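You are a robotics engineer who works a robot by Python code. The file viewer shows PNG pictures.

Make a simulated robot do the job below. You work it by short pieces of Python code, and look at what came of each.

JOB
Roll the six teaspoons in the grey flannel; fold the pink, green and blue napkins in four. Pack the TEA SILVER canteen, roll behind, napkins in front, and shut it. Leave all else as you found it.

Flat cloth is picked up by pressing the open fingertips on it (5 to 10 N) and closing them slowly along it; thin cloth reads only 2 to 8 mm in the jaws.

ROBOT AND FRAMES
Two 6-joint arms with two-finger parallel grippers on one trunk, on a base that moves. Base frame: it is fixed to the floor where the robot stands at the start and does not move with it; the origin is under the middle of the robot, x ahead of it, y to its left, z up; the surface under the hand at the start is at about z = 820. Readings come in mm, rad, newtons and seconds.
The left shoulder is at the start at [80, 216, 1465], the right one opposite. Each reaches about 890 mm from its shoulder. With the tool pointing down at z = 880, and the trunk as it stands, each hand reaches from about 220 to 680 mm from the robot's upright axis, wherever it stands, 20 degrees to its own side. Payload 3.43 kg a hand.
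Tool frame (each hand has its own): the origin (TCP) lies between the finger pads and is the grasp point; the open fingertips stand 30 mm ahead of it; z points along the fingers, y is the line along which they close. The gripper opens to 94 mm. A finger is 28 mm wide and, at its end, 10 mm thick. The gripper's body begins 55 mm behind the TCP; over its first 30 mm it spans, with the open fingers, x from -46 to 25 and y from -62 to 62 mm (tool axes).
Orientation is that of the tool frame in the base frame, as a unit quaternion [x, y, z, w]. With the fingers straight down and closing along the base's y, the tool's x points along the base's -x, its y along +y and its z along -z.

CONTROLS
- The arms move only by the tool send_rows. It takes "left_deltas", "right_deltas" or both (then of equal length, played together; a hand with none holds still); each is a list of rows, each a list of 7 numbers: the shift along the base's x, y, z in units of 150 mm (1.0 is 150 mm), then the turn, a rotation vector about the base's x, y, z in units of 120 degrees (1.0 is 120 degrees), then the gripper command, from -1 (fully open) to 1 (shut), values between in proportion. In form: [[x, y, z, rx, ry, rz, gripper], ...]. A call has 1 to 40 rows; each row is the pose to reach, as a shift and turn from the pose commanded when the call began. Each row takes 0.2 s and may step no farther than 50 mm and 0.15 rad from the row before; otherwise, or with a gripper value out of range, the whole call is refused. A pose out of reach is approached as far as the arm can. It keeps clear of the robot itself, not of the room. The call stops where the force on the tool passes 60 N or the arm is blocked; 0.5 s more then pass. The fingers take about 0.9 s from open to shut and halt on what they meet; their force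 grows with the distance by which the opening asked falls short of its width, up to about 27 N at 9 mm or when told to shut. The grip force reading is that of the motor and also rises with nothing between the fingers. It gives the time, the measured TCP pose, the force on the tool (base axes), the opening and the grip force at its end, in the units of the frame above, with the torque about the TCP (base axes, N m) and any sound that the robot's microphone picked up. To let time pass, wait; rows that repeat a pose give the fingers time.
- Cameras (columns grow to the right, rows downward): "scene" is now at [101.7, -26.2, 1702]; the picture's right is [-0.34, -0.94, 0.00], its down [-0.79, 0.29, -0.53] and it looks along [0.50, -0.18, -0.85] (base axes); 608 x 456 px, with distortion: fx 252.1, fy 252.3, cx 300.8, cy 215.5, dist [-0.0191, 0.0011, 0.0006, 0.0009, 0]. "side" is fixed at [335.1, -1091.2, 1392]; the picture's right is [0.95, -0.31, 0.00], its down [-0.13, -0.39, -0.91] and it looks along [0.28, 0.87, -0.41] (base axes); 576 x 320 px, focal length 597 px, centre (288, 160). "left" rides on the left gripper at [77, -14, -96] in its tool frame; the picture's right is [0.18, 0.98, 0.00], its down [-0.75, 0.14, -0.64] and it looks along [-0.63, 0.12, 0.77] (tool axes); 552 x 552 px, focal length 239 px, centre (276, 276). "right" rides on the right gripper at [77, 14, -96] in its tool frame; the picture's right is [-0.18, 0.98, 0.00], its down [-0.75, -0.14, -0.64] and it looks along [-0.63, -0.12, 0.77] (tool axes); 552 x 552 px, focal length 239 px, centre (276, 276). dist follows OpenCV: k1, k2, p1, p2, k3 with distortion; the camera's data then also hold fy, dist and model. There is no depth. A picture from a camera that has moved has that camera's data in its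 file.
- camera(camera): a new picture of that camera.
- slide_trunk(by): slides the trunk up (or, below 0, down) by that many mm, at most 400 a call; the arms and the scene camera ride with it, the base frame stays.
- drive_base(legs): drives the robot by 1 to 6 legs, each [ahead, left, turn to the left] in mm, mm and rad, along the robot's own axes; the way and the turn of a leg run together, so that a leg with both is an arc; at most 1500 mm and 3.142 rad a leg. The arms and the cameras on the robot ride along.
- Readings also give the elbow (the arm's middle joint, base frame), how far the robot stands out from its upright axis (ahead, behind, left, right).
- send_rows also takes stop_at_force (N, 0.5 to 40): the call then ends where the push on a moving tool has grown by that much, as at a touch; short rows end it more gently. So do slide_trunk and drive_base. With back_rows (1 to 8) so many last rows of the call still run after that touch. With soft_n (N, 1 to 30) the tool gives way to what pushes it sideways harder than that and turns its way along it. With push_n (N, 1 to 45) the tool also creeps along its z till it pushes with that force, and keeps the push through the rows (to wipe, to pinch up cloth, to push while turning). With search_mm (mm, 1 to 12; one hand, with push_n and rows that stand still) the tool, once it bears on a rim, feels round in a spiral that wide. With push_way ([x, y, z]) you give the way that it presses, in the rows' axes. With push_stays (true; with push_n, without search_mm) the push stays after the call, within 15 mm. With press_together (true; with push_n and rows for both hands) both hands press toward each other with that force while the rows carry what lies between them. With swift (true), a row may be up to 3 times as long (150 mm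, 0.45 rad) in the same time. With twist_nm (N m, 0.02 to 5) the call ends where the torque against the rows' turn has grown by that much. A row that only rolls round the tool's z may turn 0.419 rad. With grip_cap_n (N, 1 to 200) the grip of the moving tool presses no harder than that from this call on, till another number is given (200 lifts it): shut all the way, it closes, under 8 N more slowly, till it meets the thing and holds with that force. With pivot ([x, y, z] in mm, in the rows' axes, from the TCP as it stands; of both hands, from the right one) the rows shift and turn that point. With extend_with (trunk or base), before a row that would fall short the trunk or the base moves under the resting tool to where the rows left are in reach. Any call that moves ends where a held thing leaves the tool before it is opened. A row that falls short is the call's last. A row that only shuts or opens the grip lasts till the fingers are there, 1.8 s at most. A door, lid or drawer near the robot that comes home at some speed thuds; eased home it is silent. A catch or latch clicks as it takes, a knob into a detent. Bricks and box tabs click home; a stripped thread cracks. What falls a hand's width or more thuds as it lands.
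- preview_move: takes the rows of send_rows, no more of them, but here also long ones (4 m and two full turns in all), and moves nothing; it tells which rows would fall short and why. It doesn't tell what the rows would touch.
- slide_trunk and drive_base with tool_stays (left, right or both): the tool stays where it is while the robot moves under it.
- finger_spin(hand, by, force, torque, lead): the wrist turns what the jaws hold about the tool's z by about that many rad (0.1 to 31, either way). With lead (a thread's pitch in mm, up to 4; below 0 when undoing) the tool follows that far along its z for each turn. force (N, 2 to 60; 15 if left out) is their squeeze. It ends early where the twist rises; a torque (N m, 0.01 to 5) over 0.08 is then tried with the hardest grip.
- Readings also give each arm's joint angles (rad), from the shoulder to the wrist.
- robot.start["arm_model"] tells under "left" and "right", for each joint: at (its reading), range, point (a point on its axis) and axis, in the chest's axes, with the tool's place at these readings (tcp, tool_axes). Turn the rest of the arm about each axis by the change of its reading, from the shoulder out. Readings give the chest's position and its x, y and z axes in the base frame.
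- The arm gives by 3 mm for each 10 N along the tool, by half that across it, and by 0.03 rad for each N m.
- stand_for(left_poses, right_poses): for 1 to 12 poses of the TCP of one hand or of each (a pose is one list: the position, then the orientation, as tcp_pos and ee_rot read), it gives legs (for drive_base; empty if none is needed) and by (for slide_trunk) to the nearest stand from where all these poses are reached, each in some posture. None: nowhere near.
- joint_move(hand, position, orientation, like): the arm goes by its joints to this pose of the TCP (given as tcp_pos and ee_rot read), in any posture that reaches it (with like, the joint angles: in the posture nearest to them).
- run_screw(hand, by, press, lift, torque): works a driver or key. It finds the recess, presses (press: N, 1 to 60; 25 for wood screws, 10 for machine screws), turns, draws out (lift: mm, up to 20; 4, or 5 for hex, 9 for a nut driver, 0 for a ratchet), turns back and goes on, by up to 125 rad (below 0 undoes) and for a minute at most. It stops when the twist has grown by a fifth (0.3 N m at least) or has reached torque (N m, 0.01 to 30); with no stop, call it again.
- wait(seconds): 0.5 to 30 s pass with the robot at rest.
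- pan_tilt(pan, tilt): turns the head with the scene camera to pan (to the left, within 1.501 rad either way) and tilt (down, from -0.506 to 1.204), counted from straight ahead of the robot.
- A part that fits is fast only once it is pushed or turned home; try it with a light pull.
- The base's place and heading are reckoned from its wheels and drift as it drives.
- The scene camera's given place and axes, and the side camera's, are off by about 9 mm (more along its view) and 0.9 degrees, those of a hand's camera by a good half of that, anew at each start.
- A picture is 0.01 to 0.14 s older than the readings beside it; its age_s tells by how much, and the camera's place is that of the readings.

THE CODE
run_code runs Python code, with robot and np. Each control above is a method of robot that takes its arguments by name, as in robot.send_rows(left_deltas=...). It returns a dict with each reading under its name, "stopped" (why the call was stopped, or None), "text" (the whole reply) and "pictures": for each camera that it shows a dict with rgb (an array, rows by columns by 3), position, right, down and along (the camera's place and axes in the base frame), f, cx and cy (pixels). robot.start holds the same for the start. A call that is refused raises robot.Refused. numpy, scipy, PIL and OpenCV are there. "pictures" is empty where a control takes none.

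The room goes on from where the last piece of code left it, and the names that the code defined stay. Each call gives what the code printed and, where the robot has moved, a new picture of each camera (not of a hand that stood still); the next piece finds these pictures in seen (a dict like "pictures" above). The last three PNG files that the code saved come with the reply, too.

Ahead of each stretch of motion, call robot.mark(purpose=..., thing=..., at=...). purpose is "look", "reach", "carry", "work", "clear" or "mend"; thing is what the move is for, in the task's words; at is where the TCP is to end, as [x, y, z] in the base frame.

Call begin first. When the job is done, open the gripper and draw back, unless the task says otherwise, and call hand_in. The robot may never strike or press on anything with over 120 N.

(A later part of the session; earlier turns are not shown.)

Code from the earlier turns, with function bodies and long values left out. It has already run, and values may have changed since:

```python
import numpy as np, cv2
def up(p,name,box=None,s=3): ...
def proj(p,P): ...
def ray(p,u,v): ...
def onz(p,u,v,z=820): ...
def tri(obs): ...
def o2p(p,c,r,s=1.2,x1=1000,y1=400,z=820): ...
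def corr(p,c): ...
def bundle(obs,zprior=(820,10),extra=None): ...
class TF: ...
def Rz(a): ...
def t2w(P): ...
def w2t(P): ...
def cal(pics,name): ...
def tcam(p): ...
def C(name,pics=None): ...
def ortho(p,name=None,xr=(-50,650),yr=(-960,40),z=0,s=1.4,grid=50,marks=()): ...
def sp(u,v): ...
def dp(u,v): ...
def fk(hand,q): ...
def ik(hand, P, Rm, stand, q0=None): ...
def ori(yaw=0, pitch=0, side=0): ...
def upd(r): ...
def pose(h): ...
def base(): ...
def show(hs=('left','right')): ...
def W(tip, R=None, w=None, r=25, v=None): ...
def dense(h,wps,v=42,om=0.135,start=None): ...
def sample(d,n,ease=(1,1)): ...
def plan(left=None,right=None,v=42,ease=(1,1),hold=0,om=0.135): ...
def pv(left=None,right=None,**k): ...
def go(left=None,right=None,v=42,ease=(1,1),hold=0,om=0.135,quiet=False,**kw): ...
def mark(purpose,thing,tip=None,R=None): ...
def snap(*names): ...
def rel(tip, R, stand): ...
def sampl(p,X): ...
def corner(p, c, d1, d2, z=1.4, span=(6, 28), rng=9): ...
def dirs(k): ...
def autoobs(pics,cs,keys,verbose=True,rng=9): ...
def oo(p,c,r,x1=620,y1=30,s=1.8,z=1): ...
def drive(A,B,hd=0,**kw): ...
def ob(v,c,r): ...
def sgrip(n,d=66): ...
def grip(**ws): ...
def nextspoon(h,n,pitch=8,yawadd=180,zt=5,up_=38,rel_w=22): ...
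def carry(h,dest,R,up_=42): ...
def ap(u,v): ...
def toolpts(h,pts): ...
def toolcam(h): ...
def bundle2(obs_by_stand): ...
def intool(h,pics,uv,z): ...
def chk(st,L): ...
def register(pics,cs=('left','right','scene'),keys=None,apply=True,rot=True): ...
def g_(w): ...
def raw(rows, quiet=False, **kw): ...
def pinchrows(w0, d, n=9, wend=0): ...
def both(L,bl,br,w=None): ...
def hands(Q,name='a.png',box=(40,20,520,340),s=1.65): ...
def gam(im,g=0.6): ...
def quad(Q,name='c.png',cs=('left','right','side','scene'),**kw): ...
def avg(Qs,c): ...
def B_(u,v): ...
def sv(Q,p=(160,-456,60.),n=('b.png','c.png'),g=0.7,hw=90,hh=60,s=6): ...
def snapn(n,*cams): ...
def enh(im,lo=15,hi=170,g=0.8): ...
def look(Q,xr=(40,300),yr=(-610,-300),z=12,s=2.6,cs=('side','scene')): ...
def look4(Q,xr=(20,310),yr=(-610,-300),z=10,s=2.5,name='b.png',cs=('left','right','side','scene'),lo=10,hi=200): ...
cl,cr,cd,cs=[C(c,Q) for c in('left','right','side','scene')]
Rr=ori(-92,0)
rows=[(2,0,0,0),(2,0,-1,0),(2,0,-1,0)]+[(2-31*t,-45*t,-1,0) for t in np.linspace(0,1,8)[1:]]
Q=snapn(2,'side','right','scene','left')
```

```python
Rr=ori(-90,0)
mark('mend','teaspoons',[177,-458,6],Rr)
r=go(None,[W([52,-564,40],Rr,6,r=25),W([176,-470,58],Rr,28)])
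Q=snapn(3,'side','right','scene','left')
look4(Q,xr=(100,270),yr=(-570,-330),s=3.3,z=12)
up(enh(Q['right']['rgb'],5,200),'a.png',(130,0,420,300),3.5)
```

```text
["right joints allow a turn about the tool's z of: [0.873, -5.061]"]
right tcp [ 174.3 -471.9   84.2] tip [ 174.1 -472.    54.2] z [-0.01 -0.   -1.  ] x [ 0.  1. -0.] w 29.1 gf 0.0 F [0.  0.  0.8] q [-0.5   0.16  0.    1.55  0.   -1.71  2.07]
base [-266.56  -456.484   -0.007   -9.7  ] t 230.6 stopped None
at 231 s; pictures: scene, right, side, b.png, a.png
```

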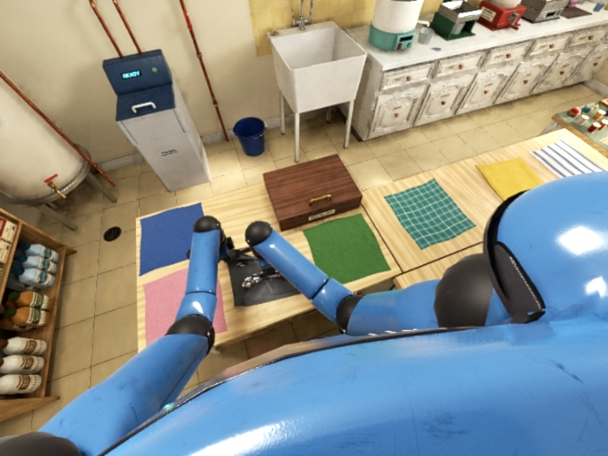

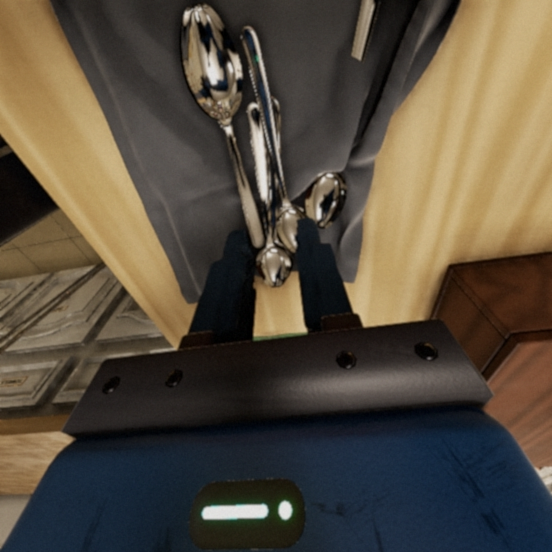

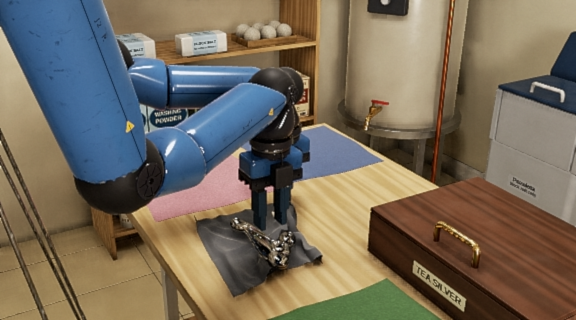

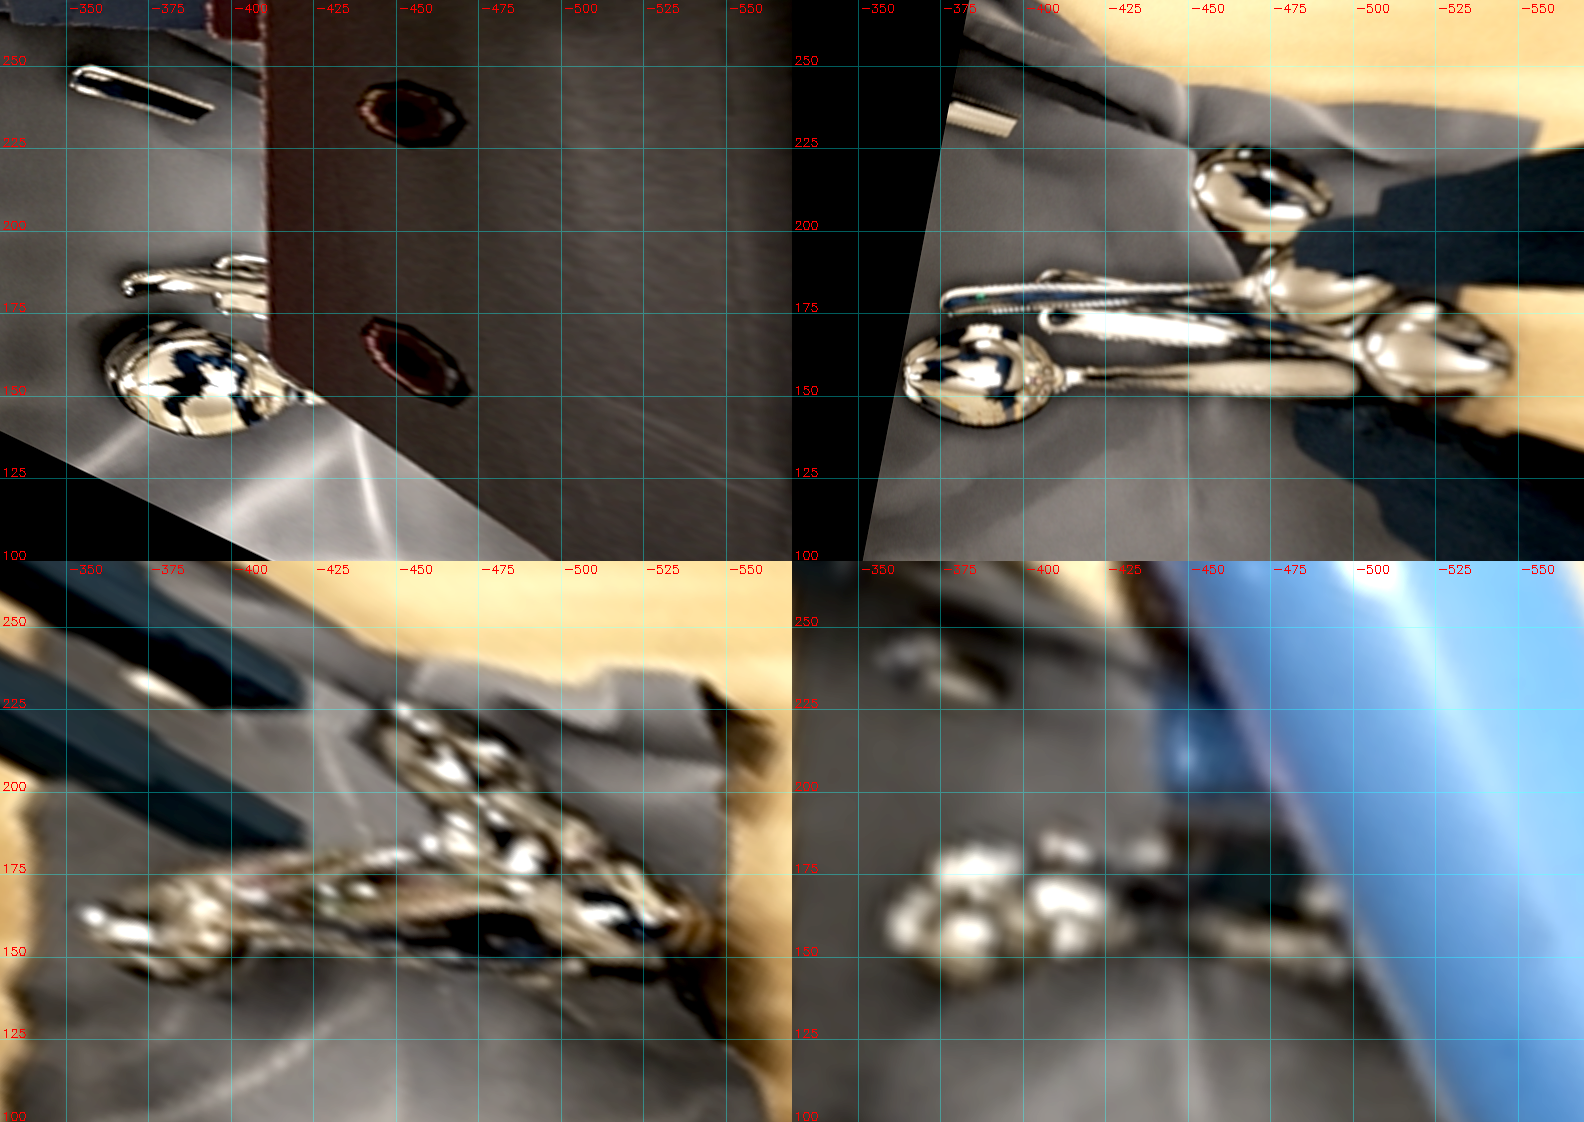

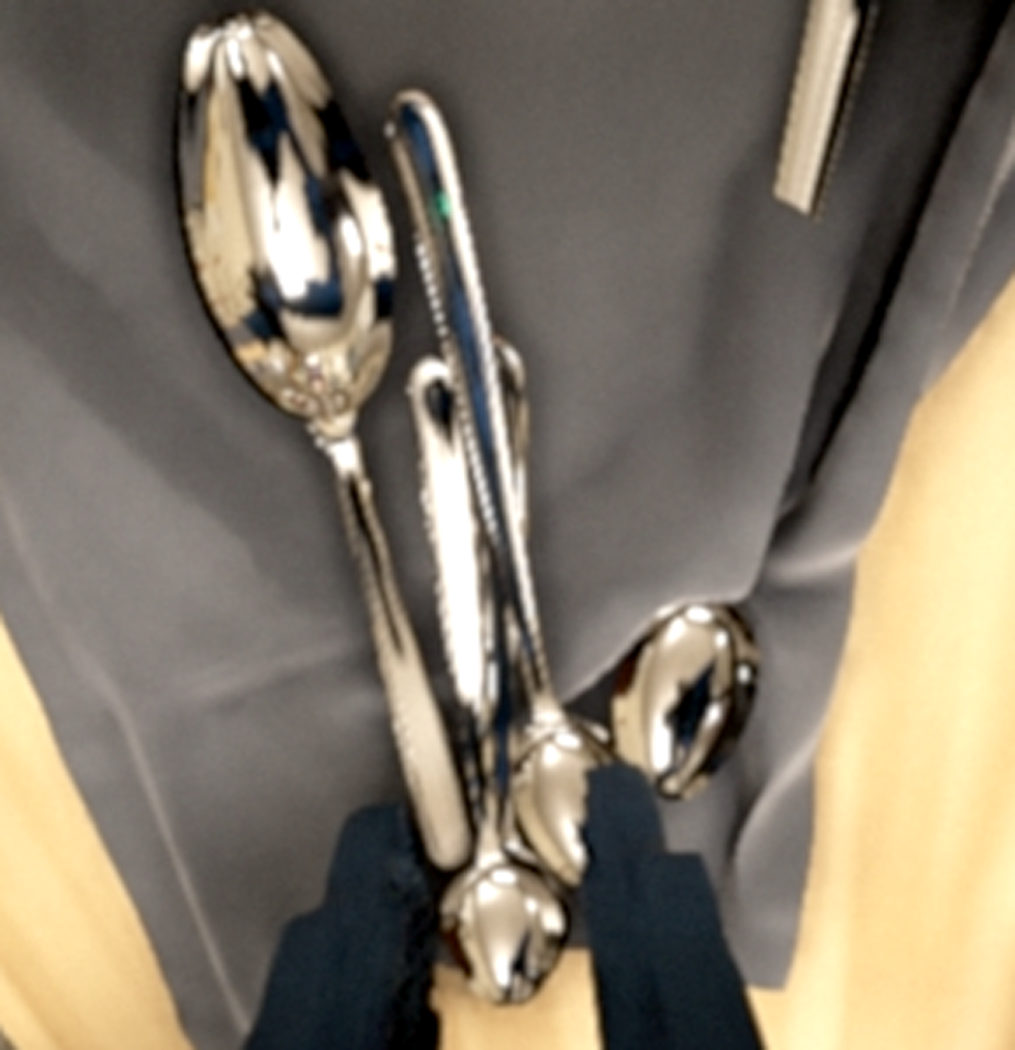

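```python
Rl=ori(-90,0);Rr=ori(-90,0)
mark('mend','grey flannel',[92,-340,2],Rl)
r=grip(left=30)
r=go([W([279,-332,45],Rl,30,r=25),W([150,-345,75],Rl,10,r=40),W([100,-345,60],Rl,0)],[W([185,-490,62],Rr,30,r=20),W([228,-538,50],Rr,32)])
Q=snapn(3,'side','right','scene','left')
look4(Q,xr=(40,320),yr=(-600,-290),s=2.5,z=8)
up(enh(Q['right']['rgb'],5,200),'a.png',(100,0,420,300),3.5)
up(enh(Q['side']['rgb'],10,150),'c.png',(185,190,345,305),7)
```

```text
['left_mean force: [-0.47, -0.25, -0.61]', 'right_mean force: [0.03, -0.02, 0.81]']
left tcp [ 279.4 -333.2   35.3] tip [ 279.3 -333.1    5.3] z [-0.  0. -1.] x [-0.  1.  0.] w 30.4 gf 0.1 F [-0.4 -0.1 -1. ] q [-0.2   0.36  0.    1.11 -0.   -1.47 -1.36]
base [-266.56  -456.484   -0.007   -9.7  ] t 231.4 stopped None
["left joints allow a turn about the tool's z of: [1.745, -4.189]", "right joints allow a turn about the tool's z of: [1.047, -4.887]"]
left tcp [  99.7 -344.8   90. ] tip [  99.8 -344.7   60. ] z [ 0.  0. -1.] x [-0.  1.  0.] w 0.0 gf 18.6 F [-0.7 -0.7 -0.3] q [-0.36 -0.14  0.    1.9  -0.   -1.76 -1.2 ]
right tcp [ 227.8 -537.9   80. ] tip [ 227.9 -538.1   50. ] z [ 0.   -0.01 -1.  ] x [-0.    1.   -0.01] w 32.0 gf 0.0 F [-0.4  1.  -2.4] q [-0.31  0.22  0.    1.46 -0.   -1.67  1.87]
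base [-266.56  -456.484   -0.007   -9.7  ] t 233.3 stopped None
at 233 s; pictures: scene, right, left, side, b.png, a.png, c.png
```

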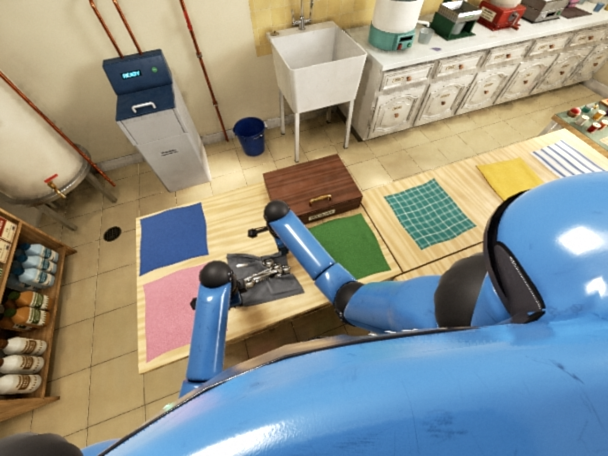

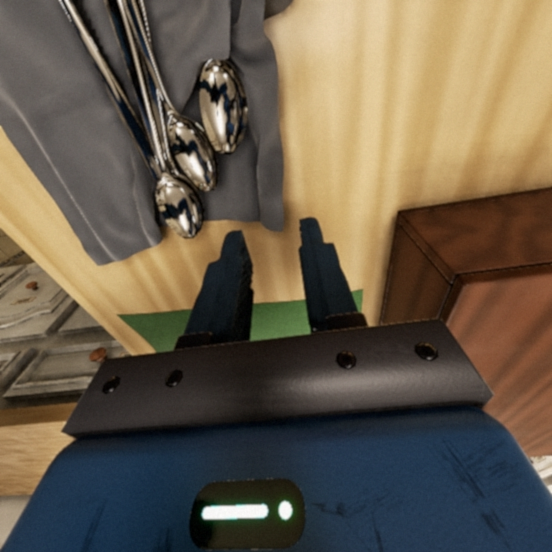

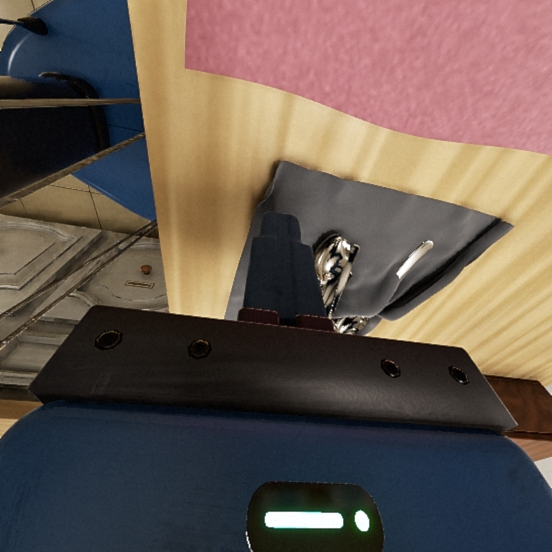

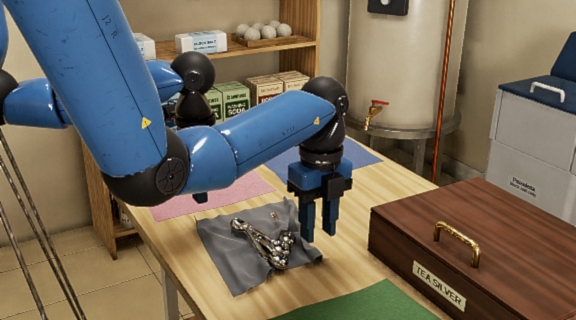

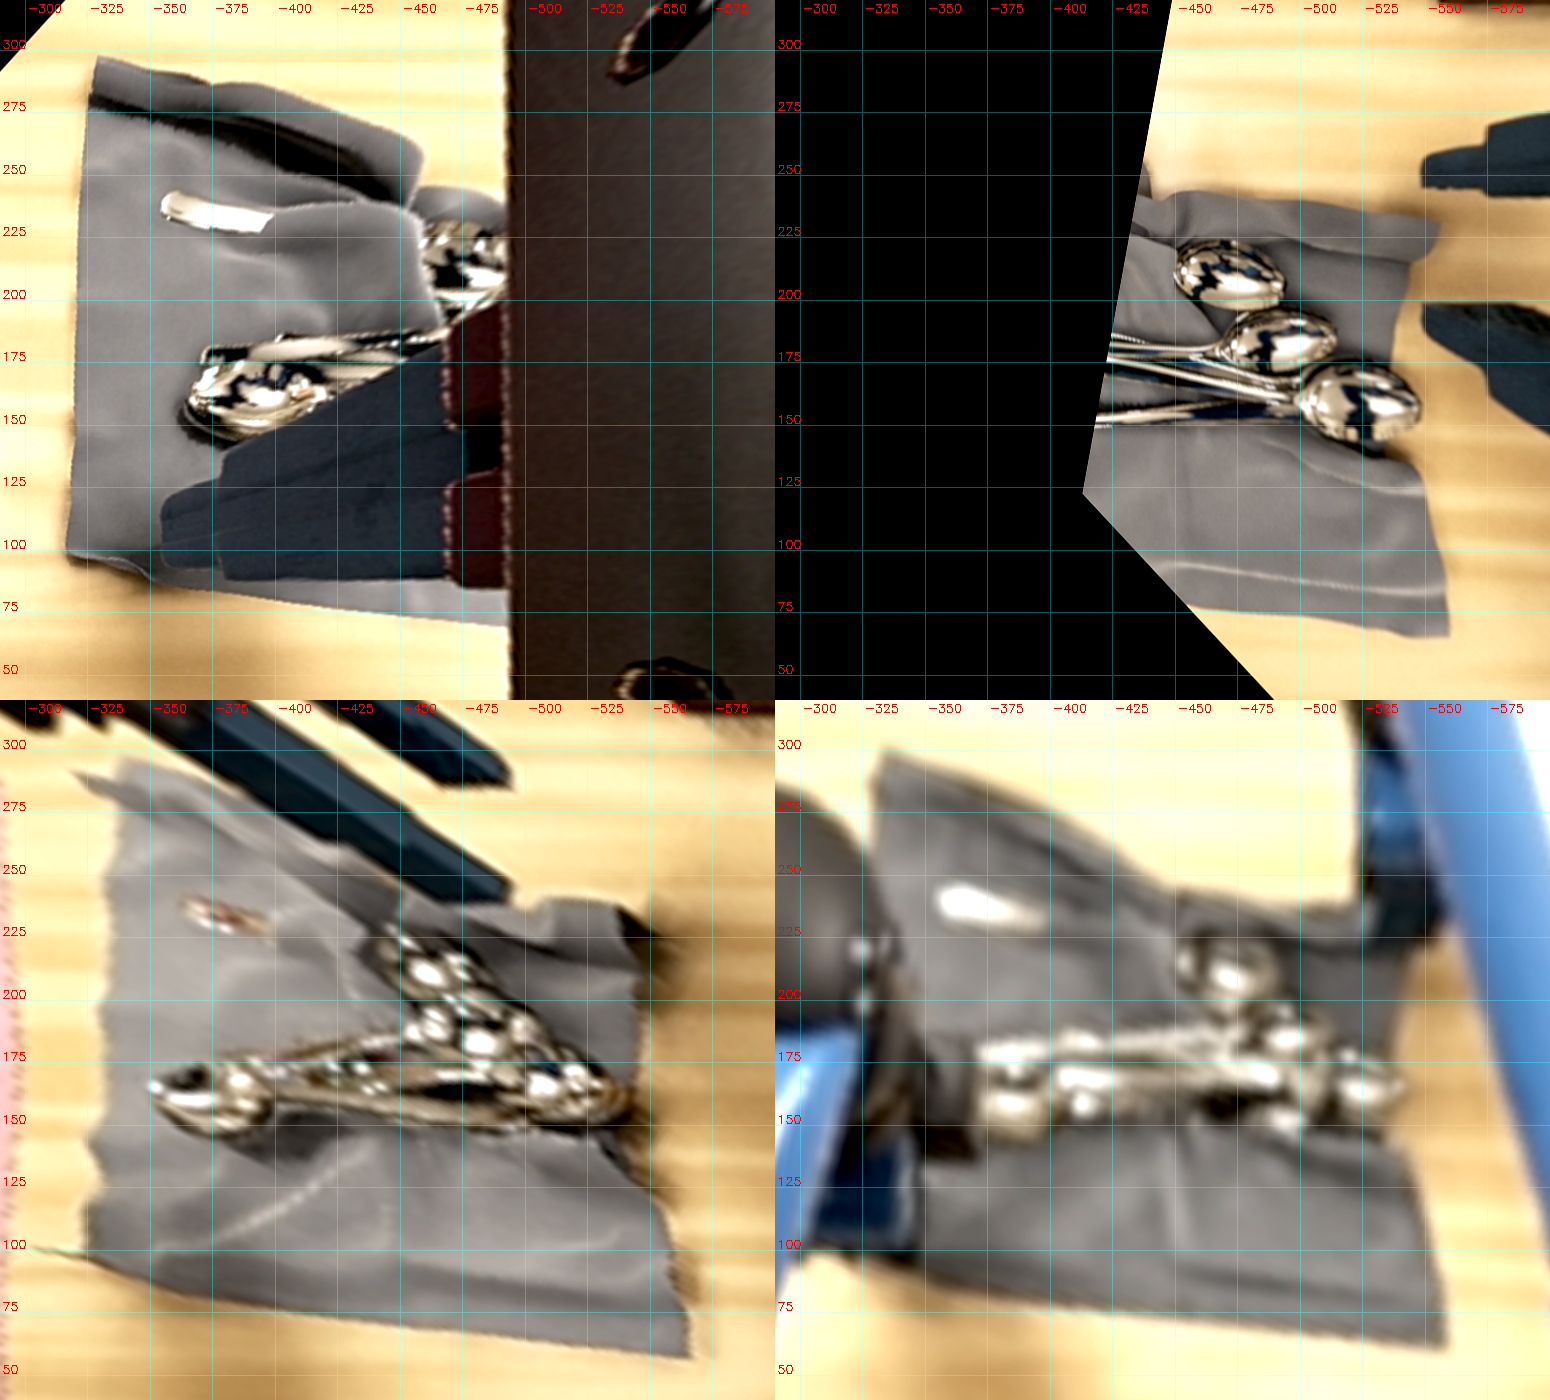

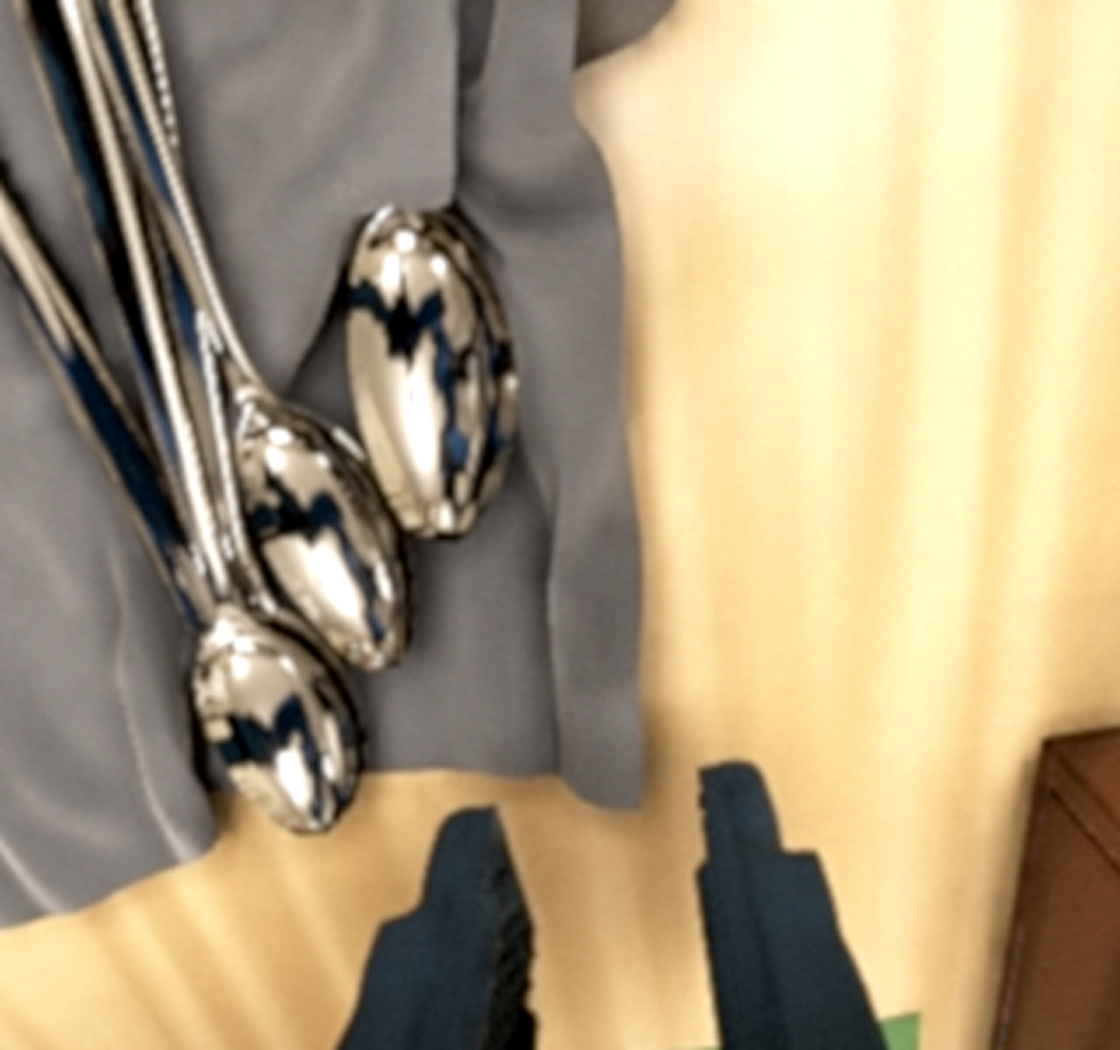

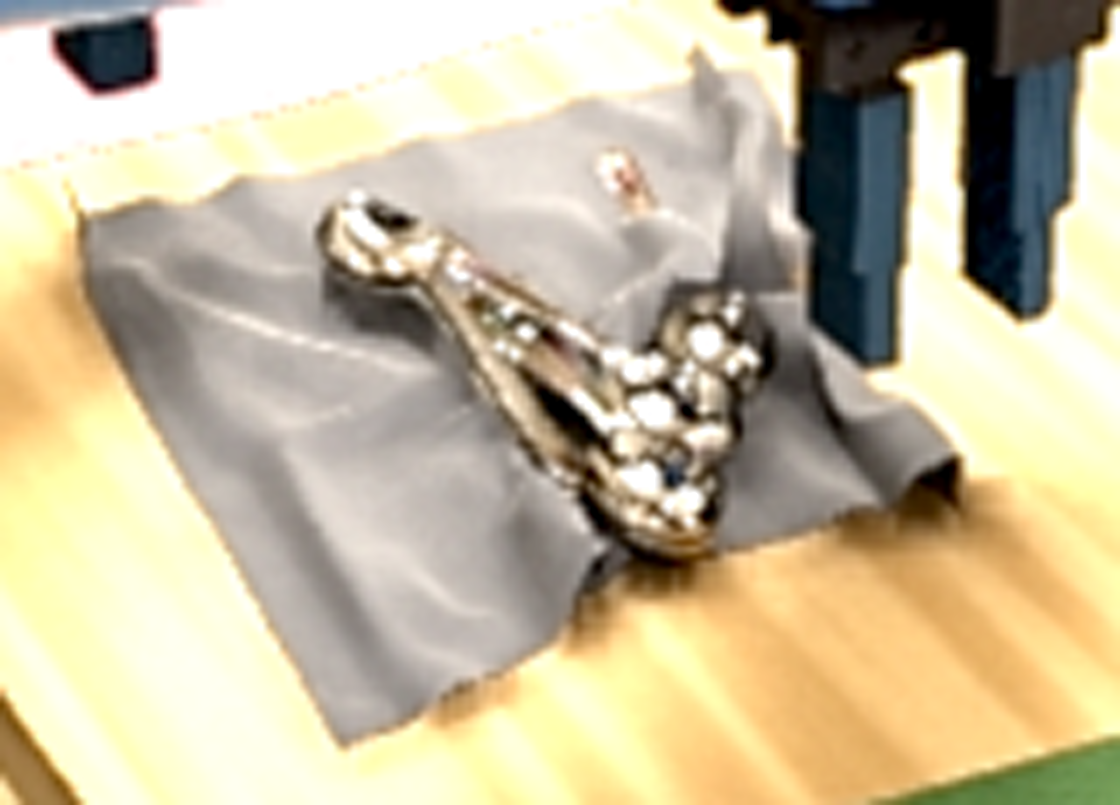

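```python
mark('mend','grey flannel',[224,-535,3.5],Rr)
r=go([W([112,-334,25],Rl,0,r=15),W([112,-334,3.5],Rl,0,v=18)],[W([225,-535,25],Rr,32,r=10),W([225,-535,3.5],Rr,32,v=18)],quiet=True)
r=grip(right=0)
rows=[(0,0,-1,0),(0,0,-1,0)]+[(-40*t,2*t,-1,0) for t in np.linspace(0,1,6)[1:]]
r=raw({'left':rows},push_n=9,push_stays=True)
mark('mend','grey flannel',[272,-566,14],Rr)
r=go(None,[W([235,-542,12],Rr,0,r=10),W([272,-566,14],Rr,0)],v=14)
show(('left',))
Q=snapn(2,'side','right','scene','left')
look4(Q,xr=(40,320),yr=(-600,-290),s=2.5,z=8)
up(enh(Q['side']['rgb'],10,150),'c.png',(180,190,360,305),6)
```

```text
["left joints allow a turn about the tool's z of: [1.745, -4.189]", "right joints allow a turn about the tool's z of: [1.047, -4.887]"]
['left_mean force: [0.86, -0.1, 0.2]', 'right_mean force: [0.16, -0.28, 0.64]']
right tcp [ 224.7 -535.1   33.6] tip [ 224.6 -534.9    3.6] z [-0.  0. -1.] x [0. 1. 0.] w 2.1 gf 27.0 F [-0.1 -0.4  0.5] q [-0.31  0.22  0.    1.3   0.01 -1.53  1.88]
base [-266.56  -456.484   -0.007   -9.7  ] t 235.4 stopped None
['left_still pressing with: 9']
left tcp [  74.1 -332.7   31.8] tip [  74.3 -332.8    1.8] z [ 0.01 -0.   -1.  ] x [-0.  1. -0.] w 0.0 gf 19.3 F [ 4.  -0.3  9. ] q [-0.35 -0.22  0.    1.79  0.   -1.56 -1.22]
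base [-266.56  -456.484   -0.007   -9.7  ] t 237.2 stopped None
['left_still pressing with: 9', "right joints allow a turn about the tool's z of: [1.222, -4.712]"]
right tcp [ 271.7 -565.8   43.8] tip [ 271.8 -565.7   13.8] z [ 0.  0. -1.] x [-0.  1.  0.] w 2.1 gf 27.1 F [-0.6 -0.1 -0.5] q [-0.22  0.34  0.    1.18  0.   -1.51  1.78]
base [-266.56  -456.484   -0.007   -9.7  ] t 238.9 stopped None
left tcp [  74.2 -332.6   31.8] tip [  74.4 -332.8    1.8] z [ 0.01 -0.   -1.  ] x [-0.  1. -0.] w 0.0 gf 18.2 F [ 3.9 -0.4  9.2] q [-0.35 -0.22  0.    1.79  0.   -1.56 -1.22]
base [-266.56  -456.484   -0.007   -9.7  ] t 238.9 stopped None
at 239 s; pictures: scene, right, left, side, b.png, c.png
```

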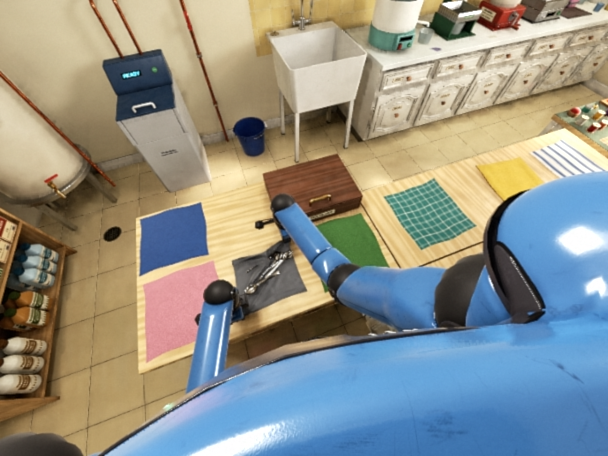

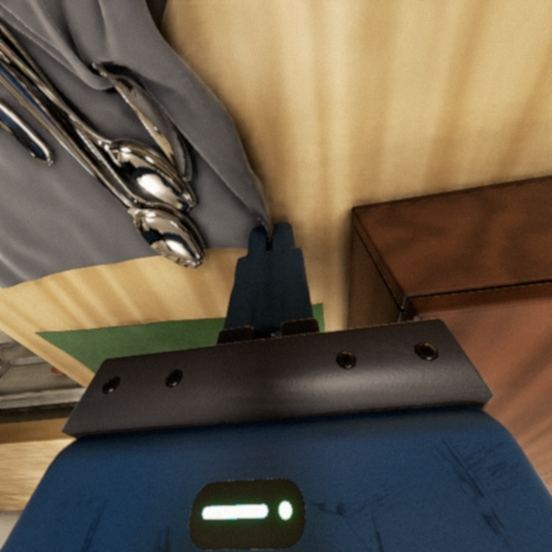

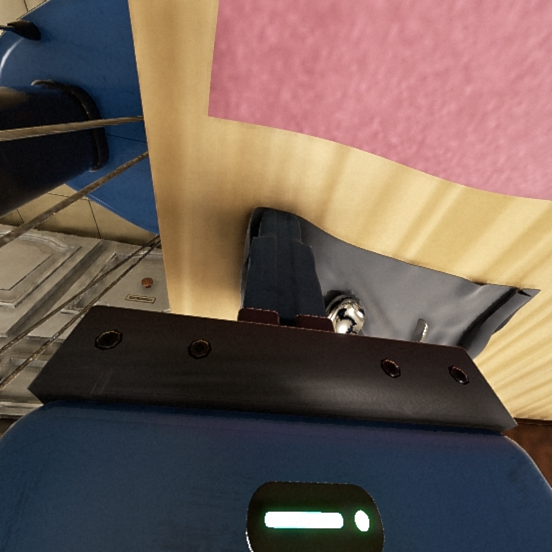

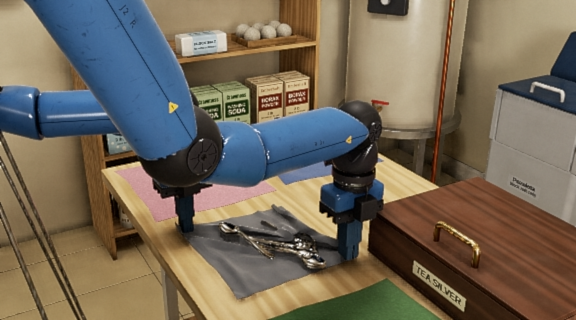

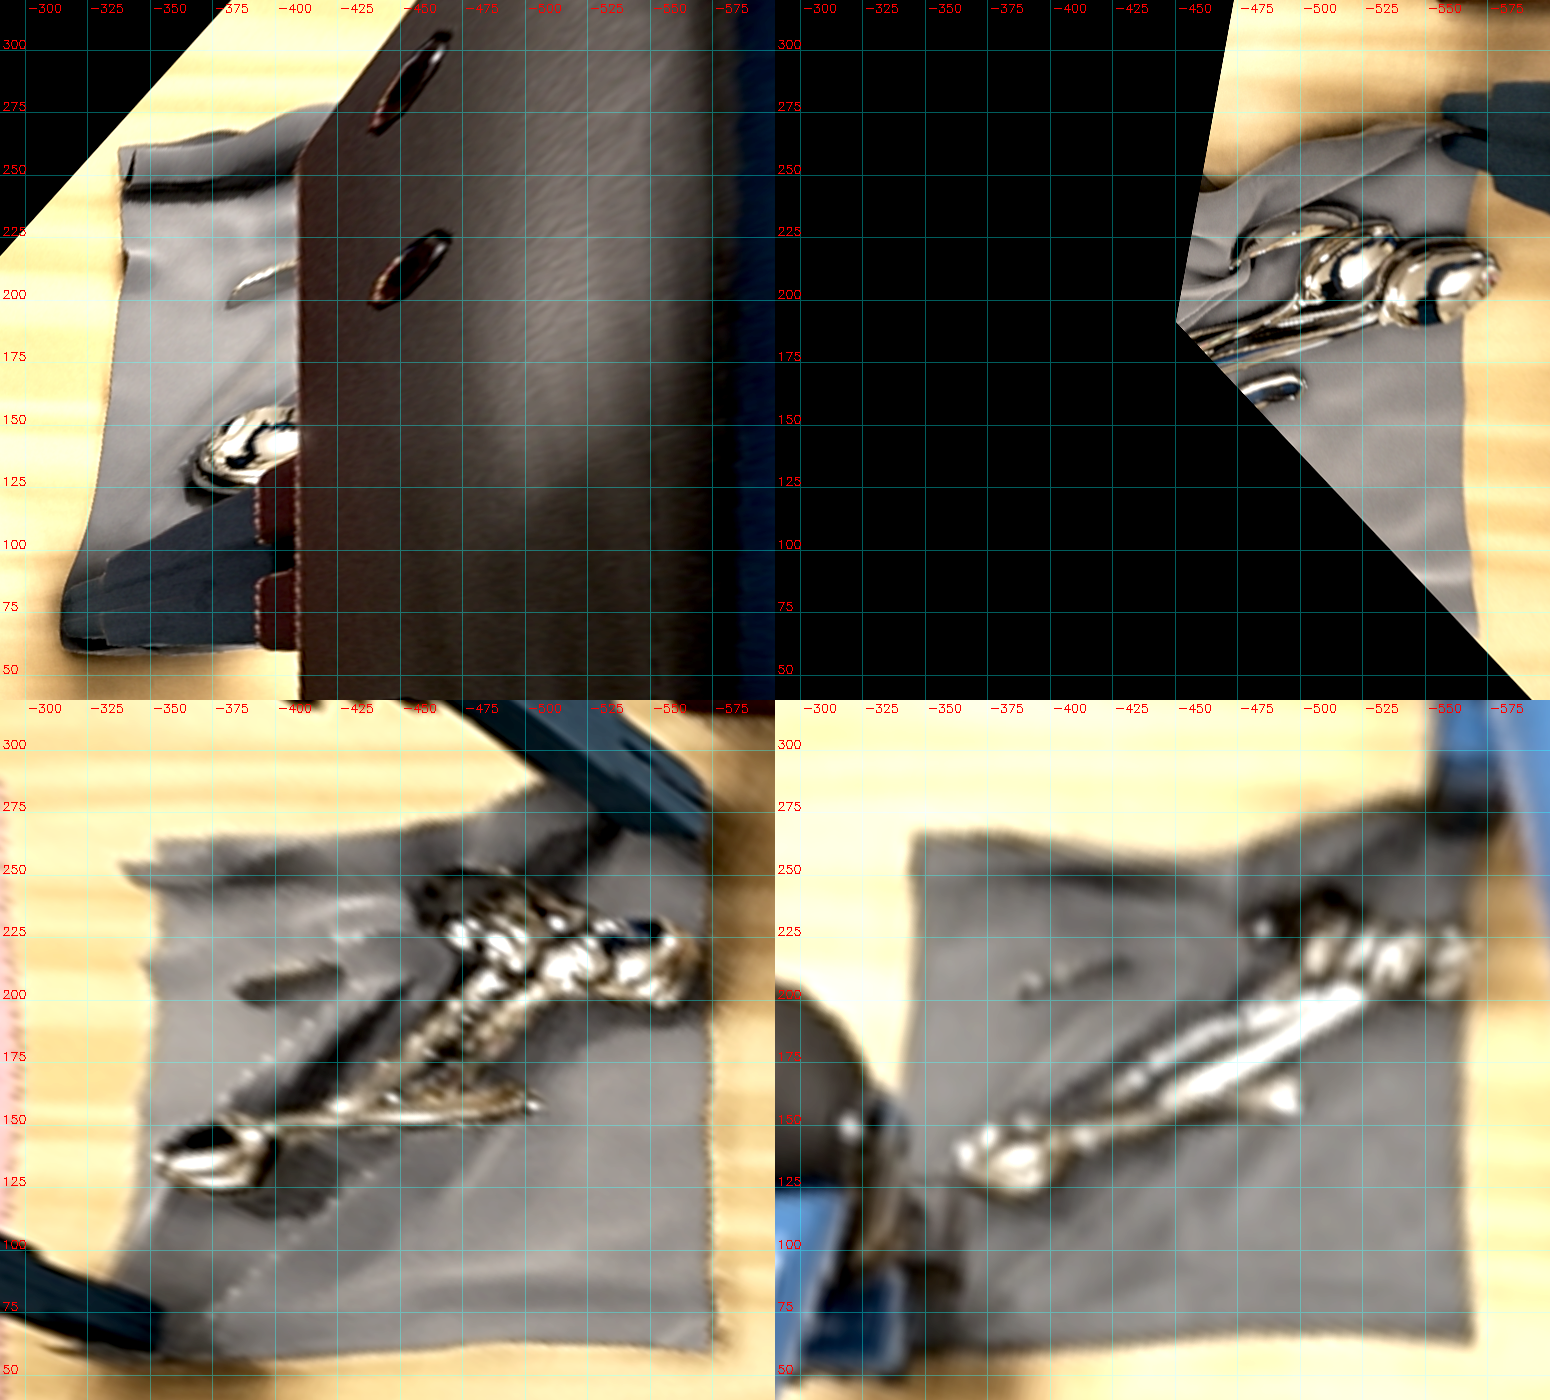

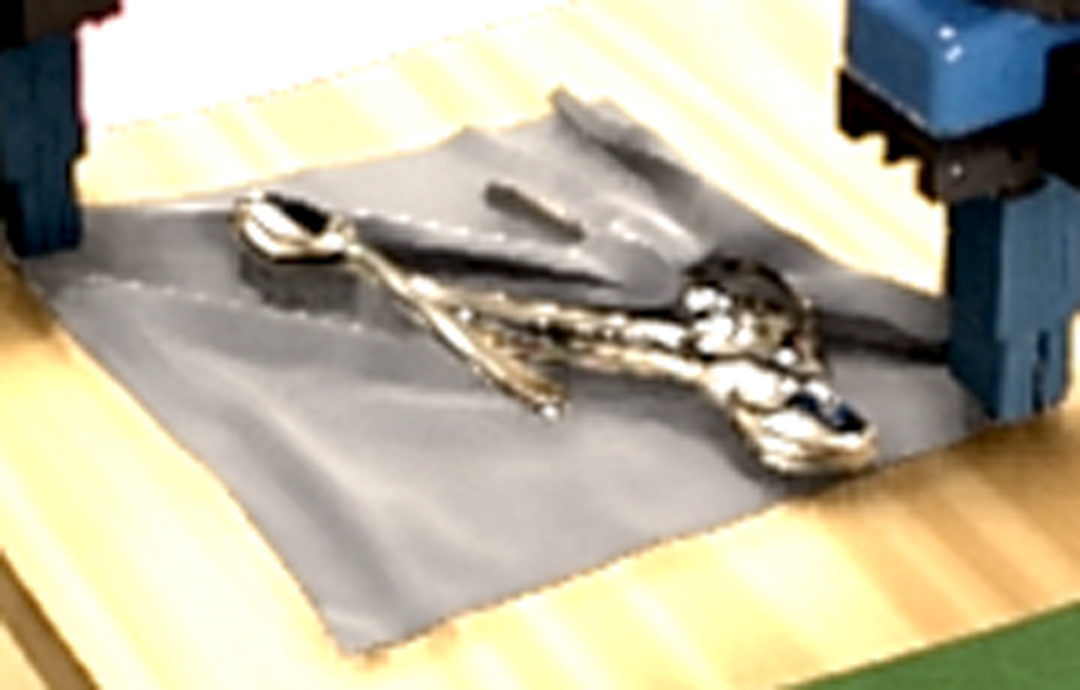

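```python
Rr=ori(-68,0)
mark('mend','teaspoons',[190,-490,6],Rr)
r=go(None,[W([268,-564,7],ori(-90,0),0)],v=14,quiet=True)
r=grip(right=22)
r=go(None,[W([266,-562,45],ori(-88,0),22,r=20),W([196,-505,58],Rr,28)])
Q=snapn(3,'side','right','scene','left')
look4(Q,xr=(100,280),yr=(-590,-340),s=3.1,z=12)
up(enh(Q['right']['rgb'],5,200),'a.png',(130,0,420,300),3.5)
up(enh(Q['side']['rgb'],10,170),'c.png',(200,195,350,290),7)
```

```text
['left_still pressing with: 9', "right joints allow a turn about the tool's z of: [1.222, -4.712]"]
['left_mean force: [3.68, 0.71, 9.42]', 'left_still pressing with: 9', 'right_mean force: [0.43, 0.1, -0.25]']
right tcp [ 267.8 -563.9   37.1] tip [ 267.8 -564.1    7.1] z [-0.   -0.01 -1.  ] x [ 0.    1.   -0.01] w 22.1 gf 0.2 F [ 0.4  0.  -0.2] q [-0.23  0.33  0.    1.16 -0.   -1.49  1.8 ]
base [-266.56  -456.484   -0.007   -9.7  ] t 240.1 stopped None
['left_still pressing with: 9', "right joints allow a turn about the tool's z of: [1.396, -4.538]"]
right tcp [ 196.4 -504.7   88. ] tip [ 196.5 -504.7   58. ] z [ 0. -0. -1.] x [-0.38  0.92 -0.  ] w 28.1 gf 0.1 F [ 1.1 -1.2  0.6] q [-0.41  0.17  0.    1.55 -0.   -1.71  1.59]
base [-266.56  -456.484   -0.007   -9.7  ] t 241.6 stopped None
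at 242 s; pictures: scene, right, side, b.png, a.png, c.png
```

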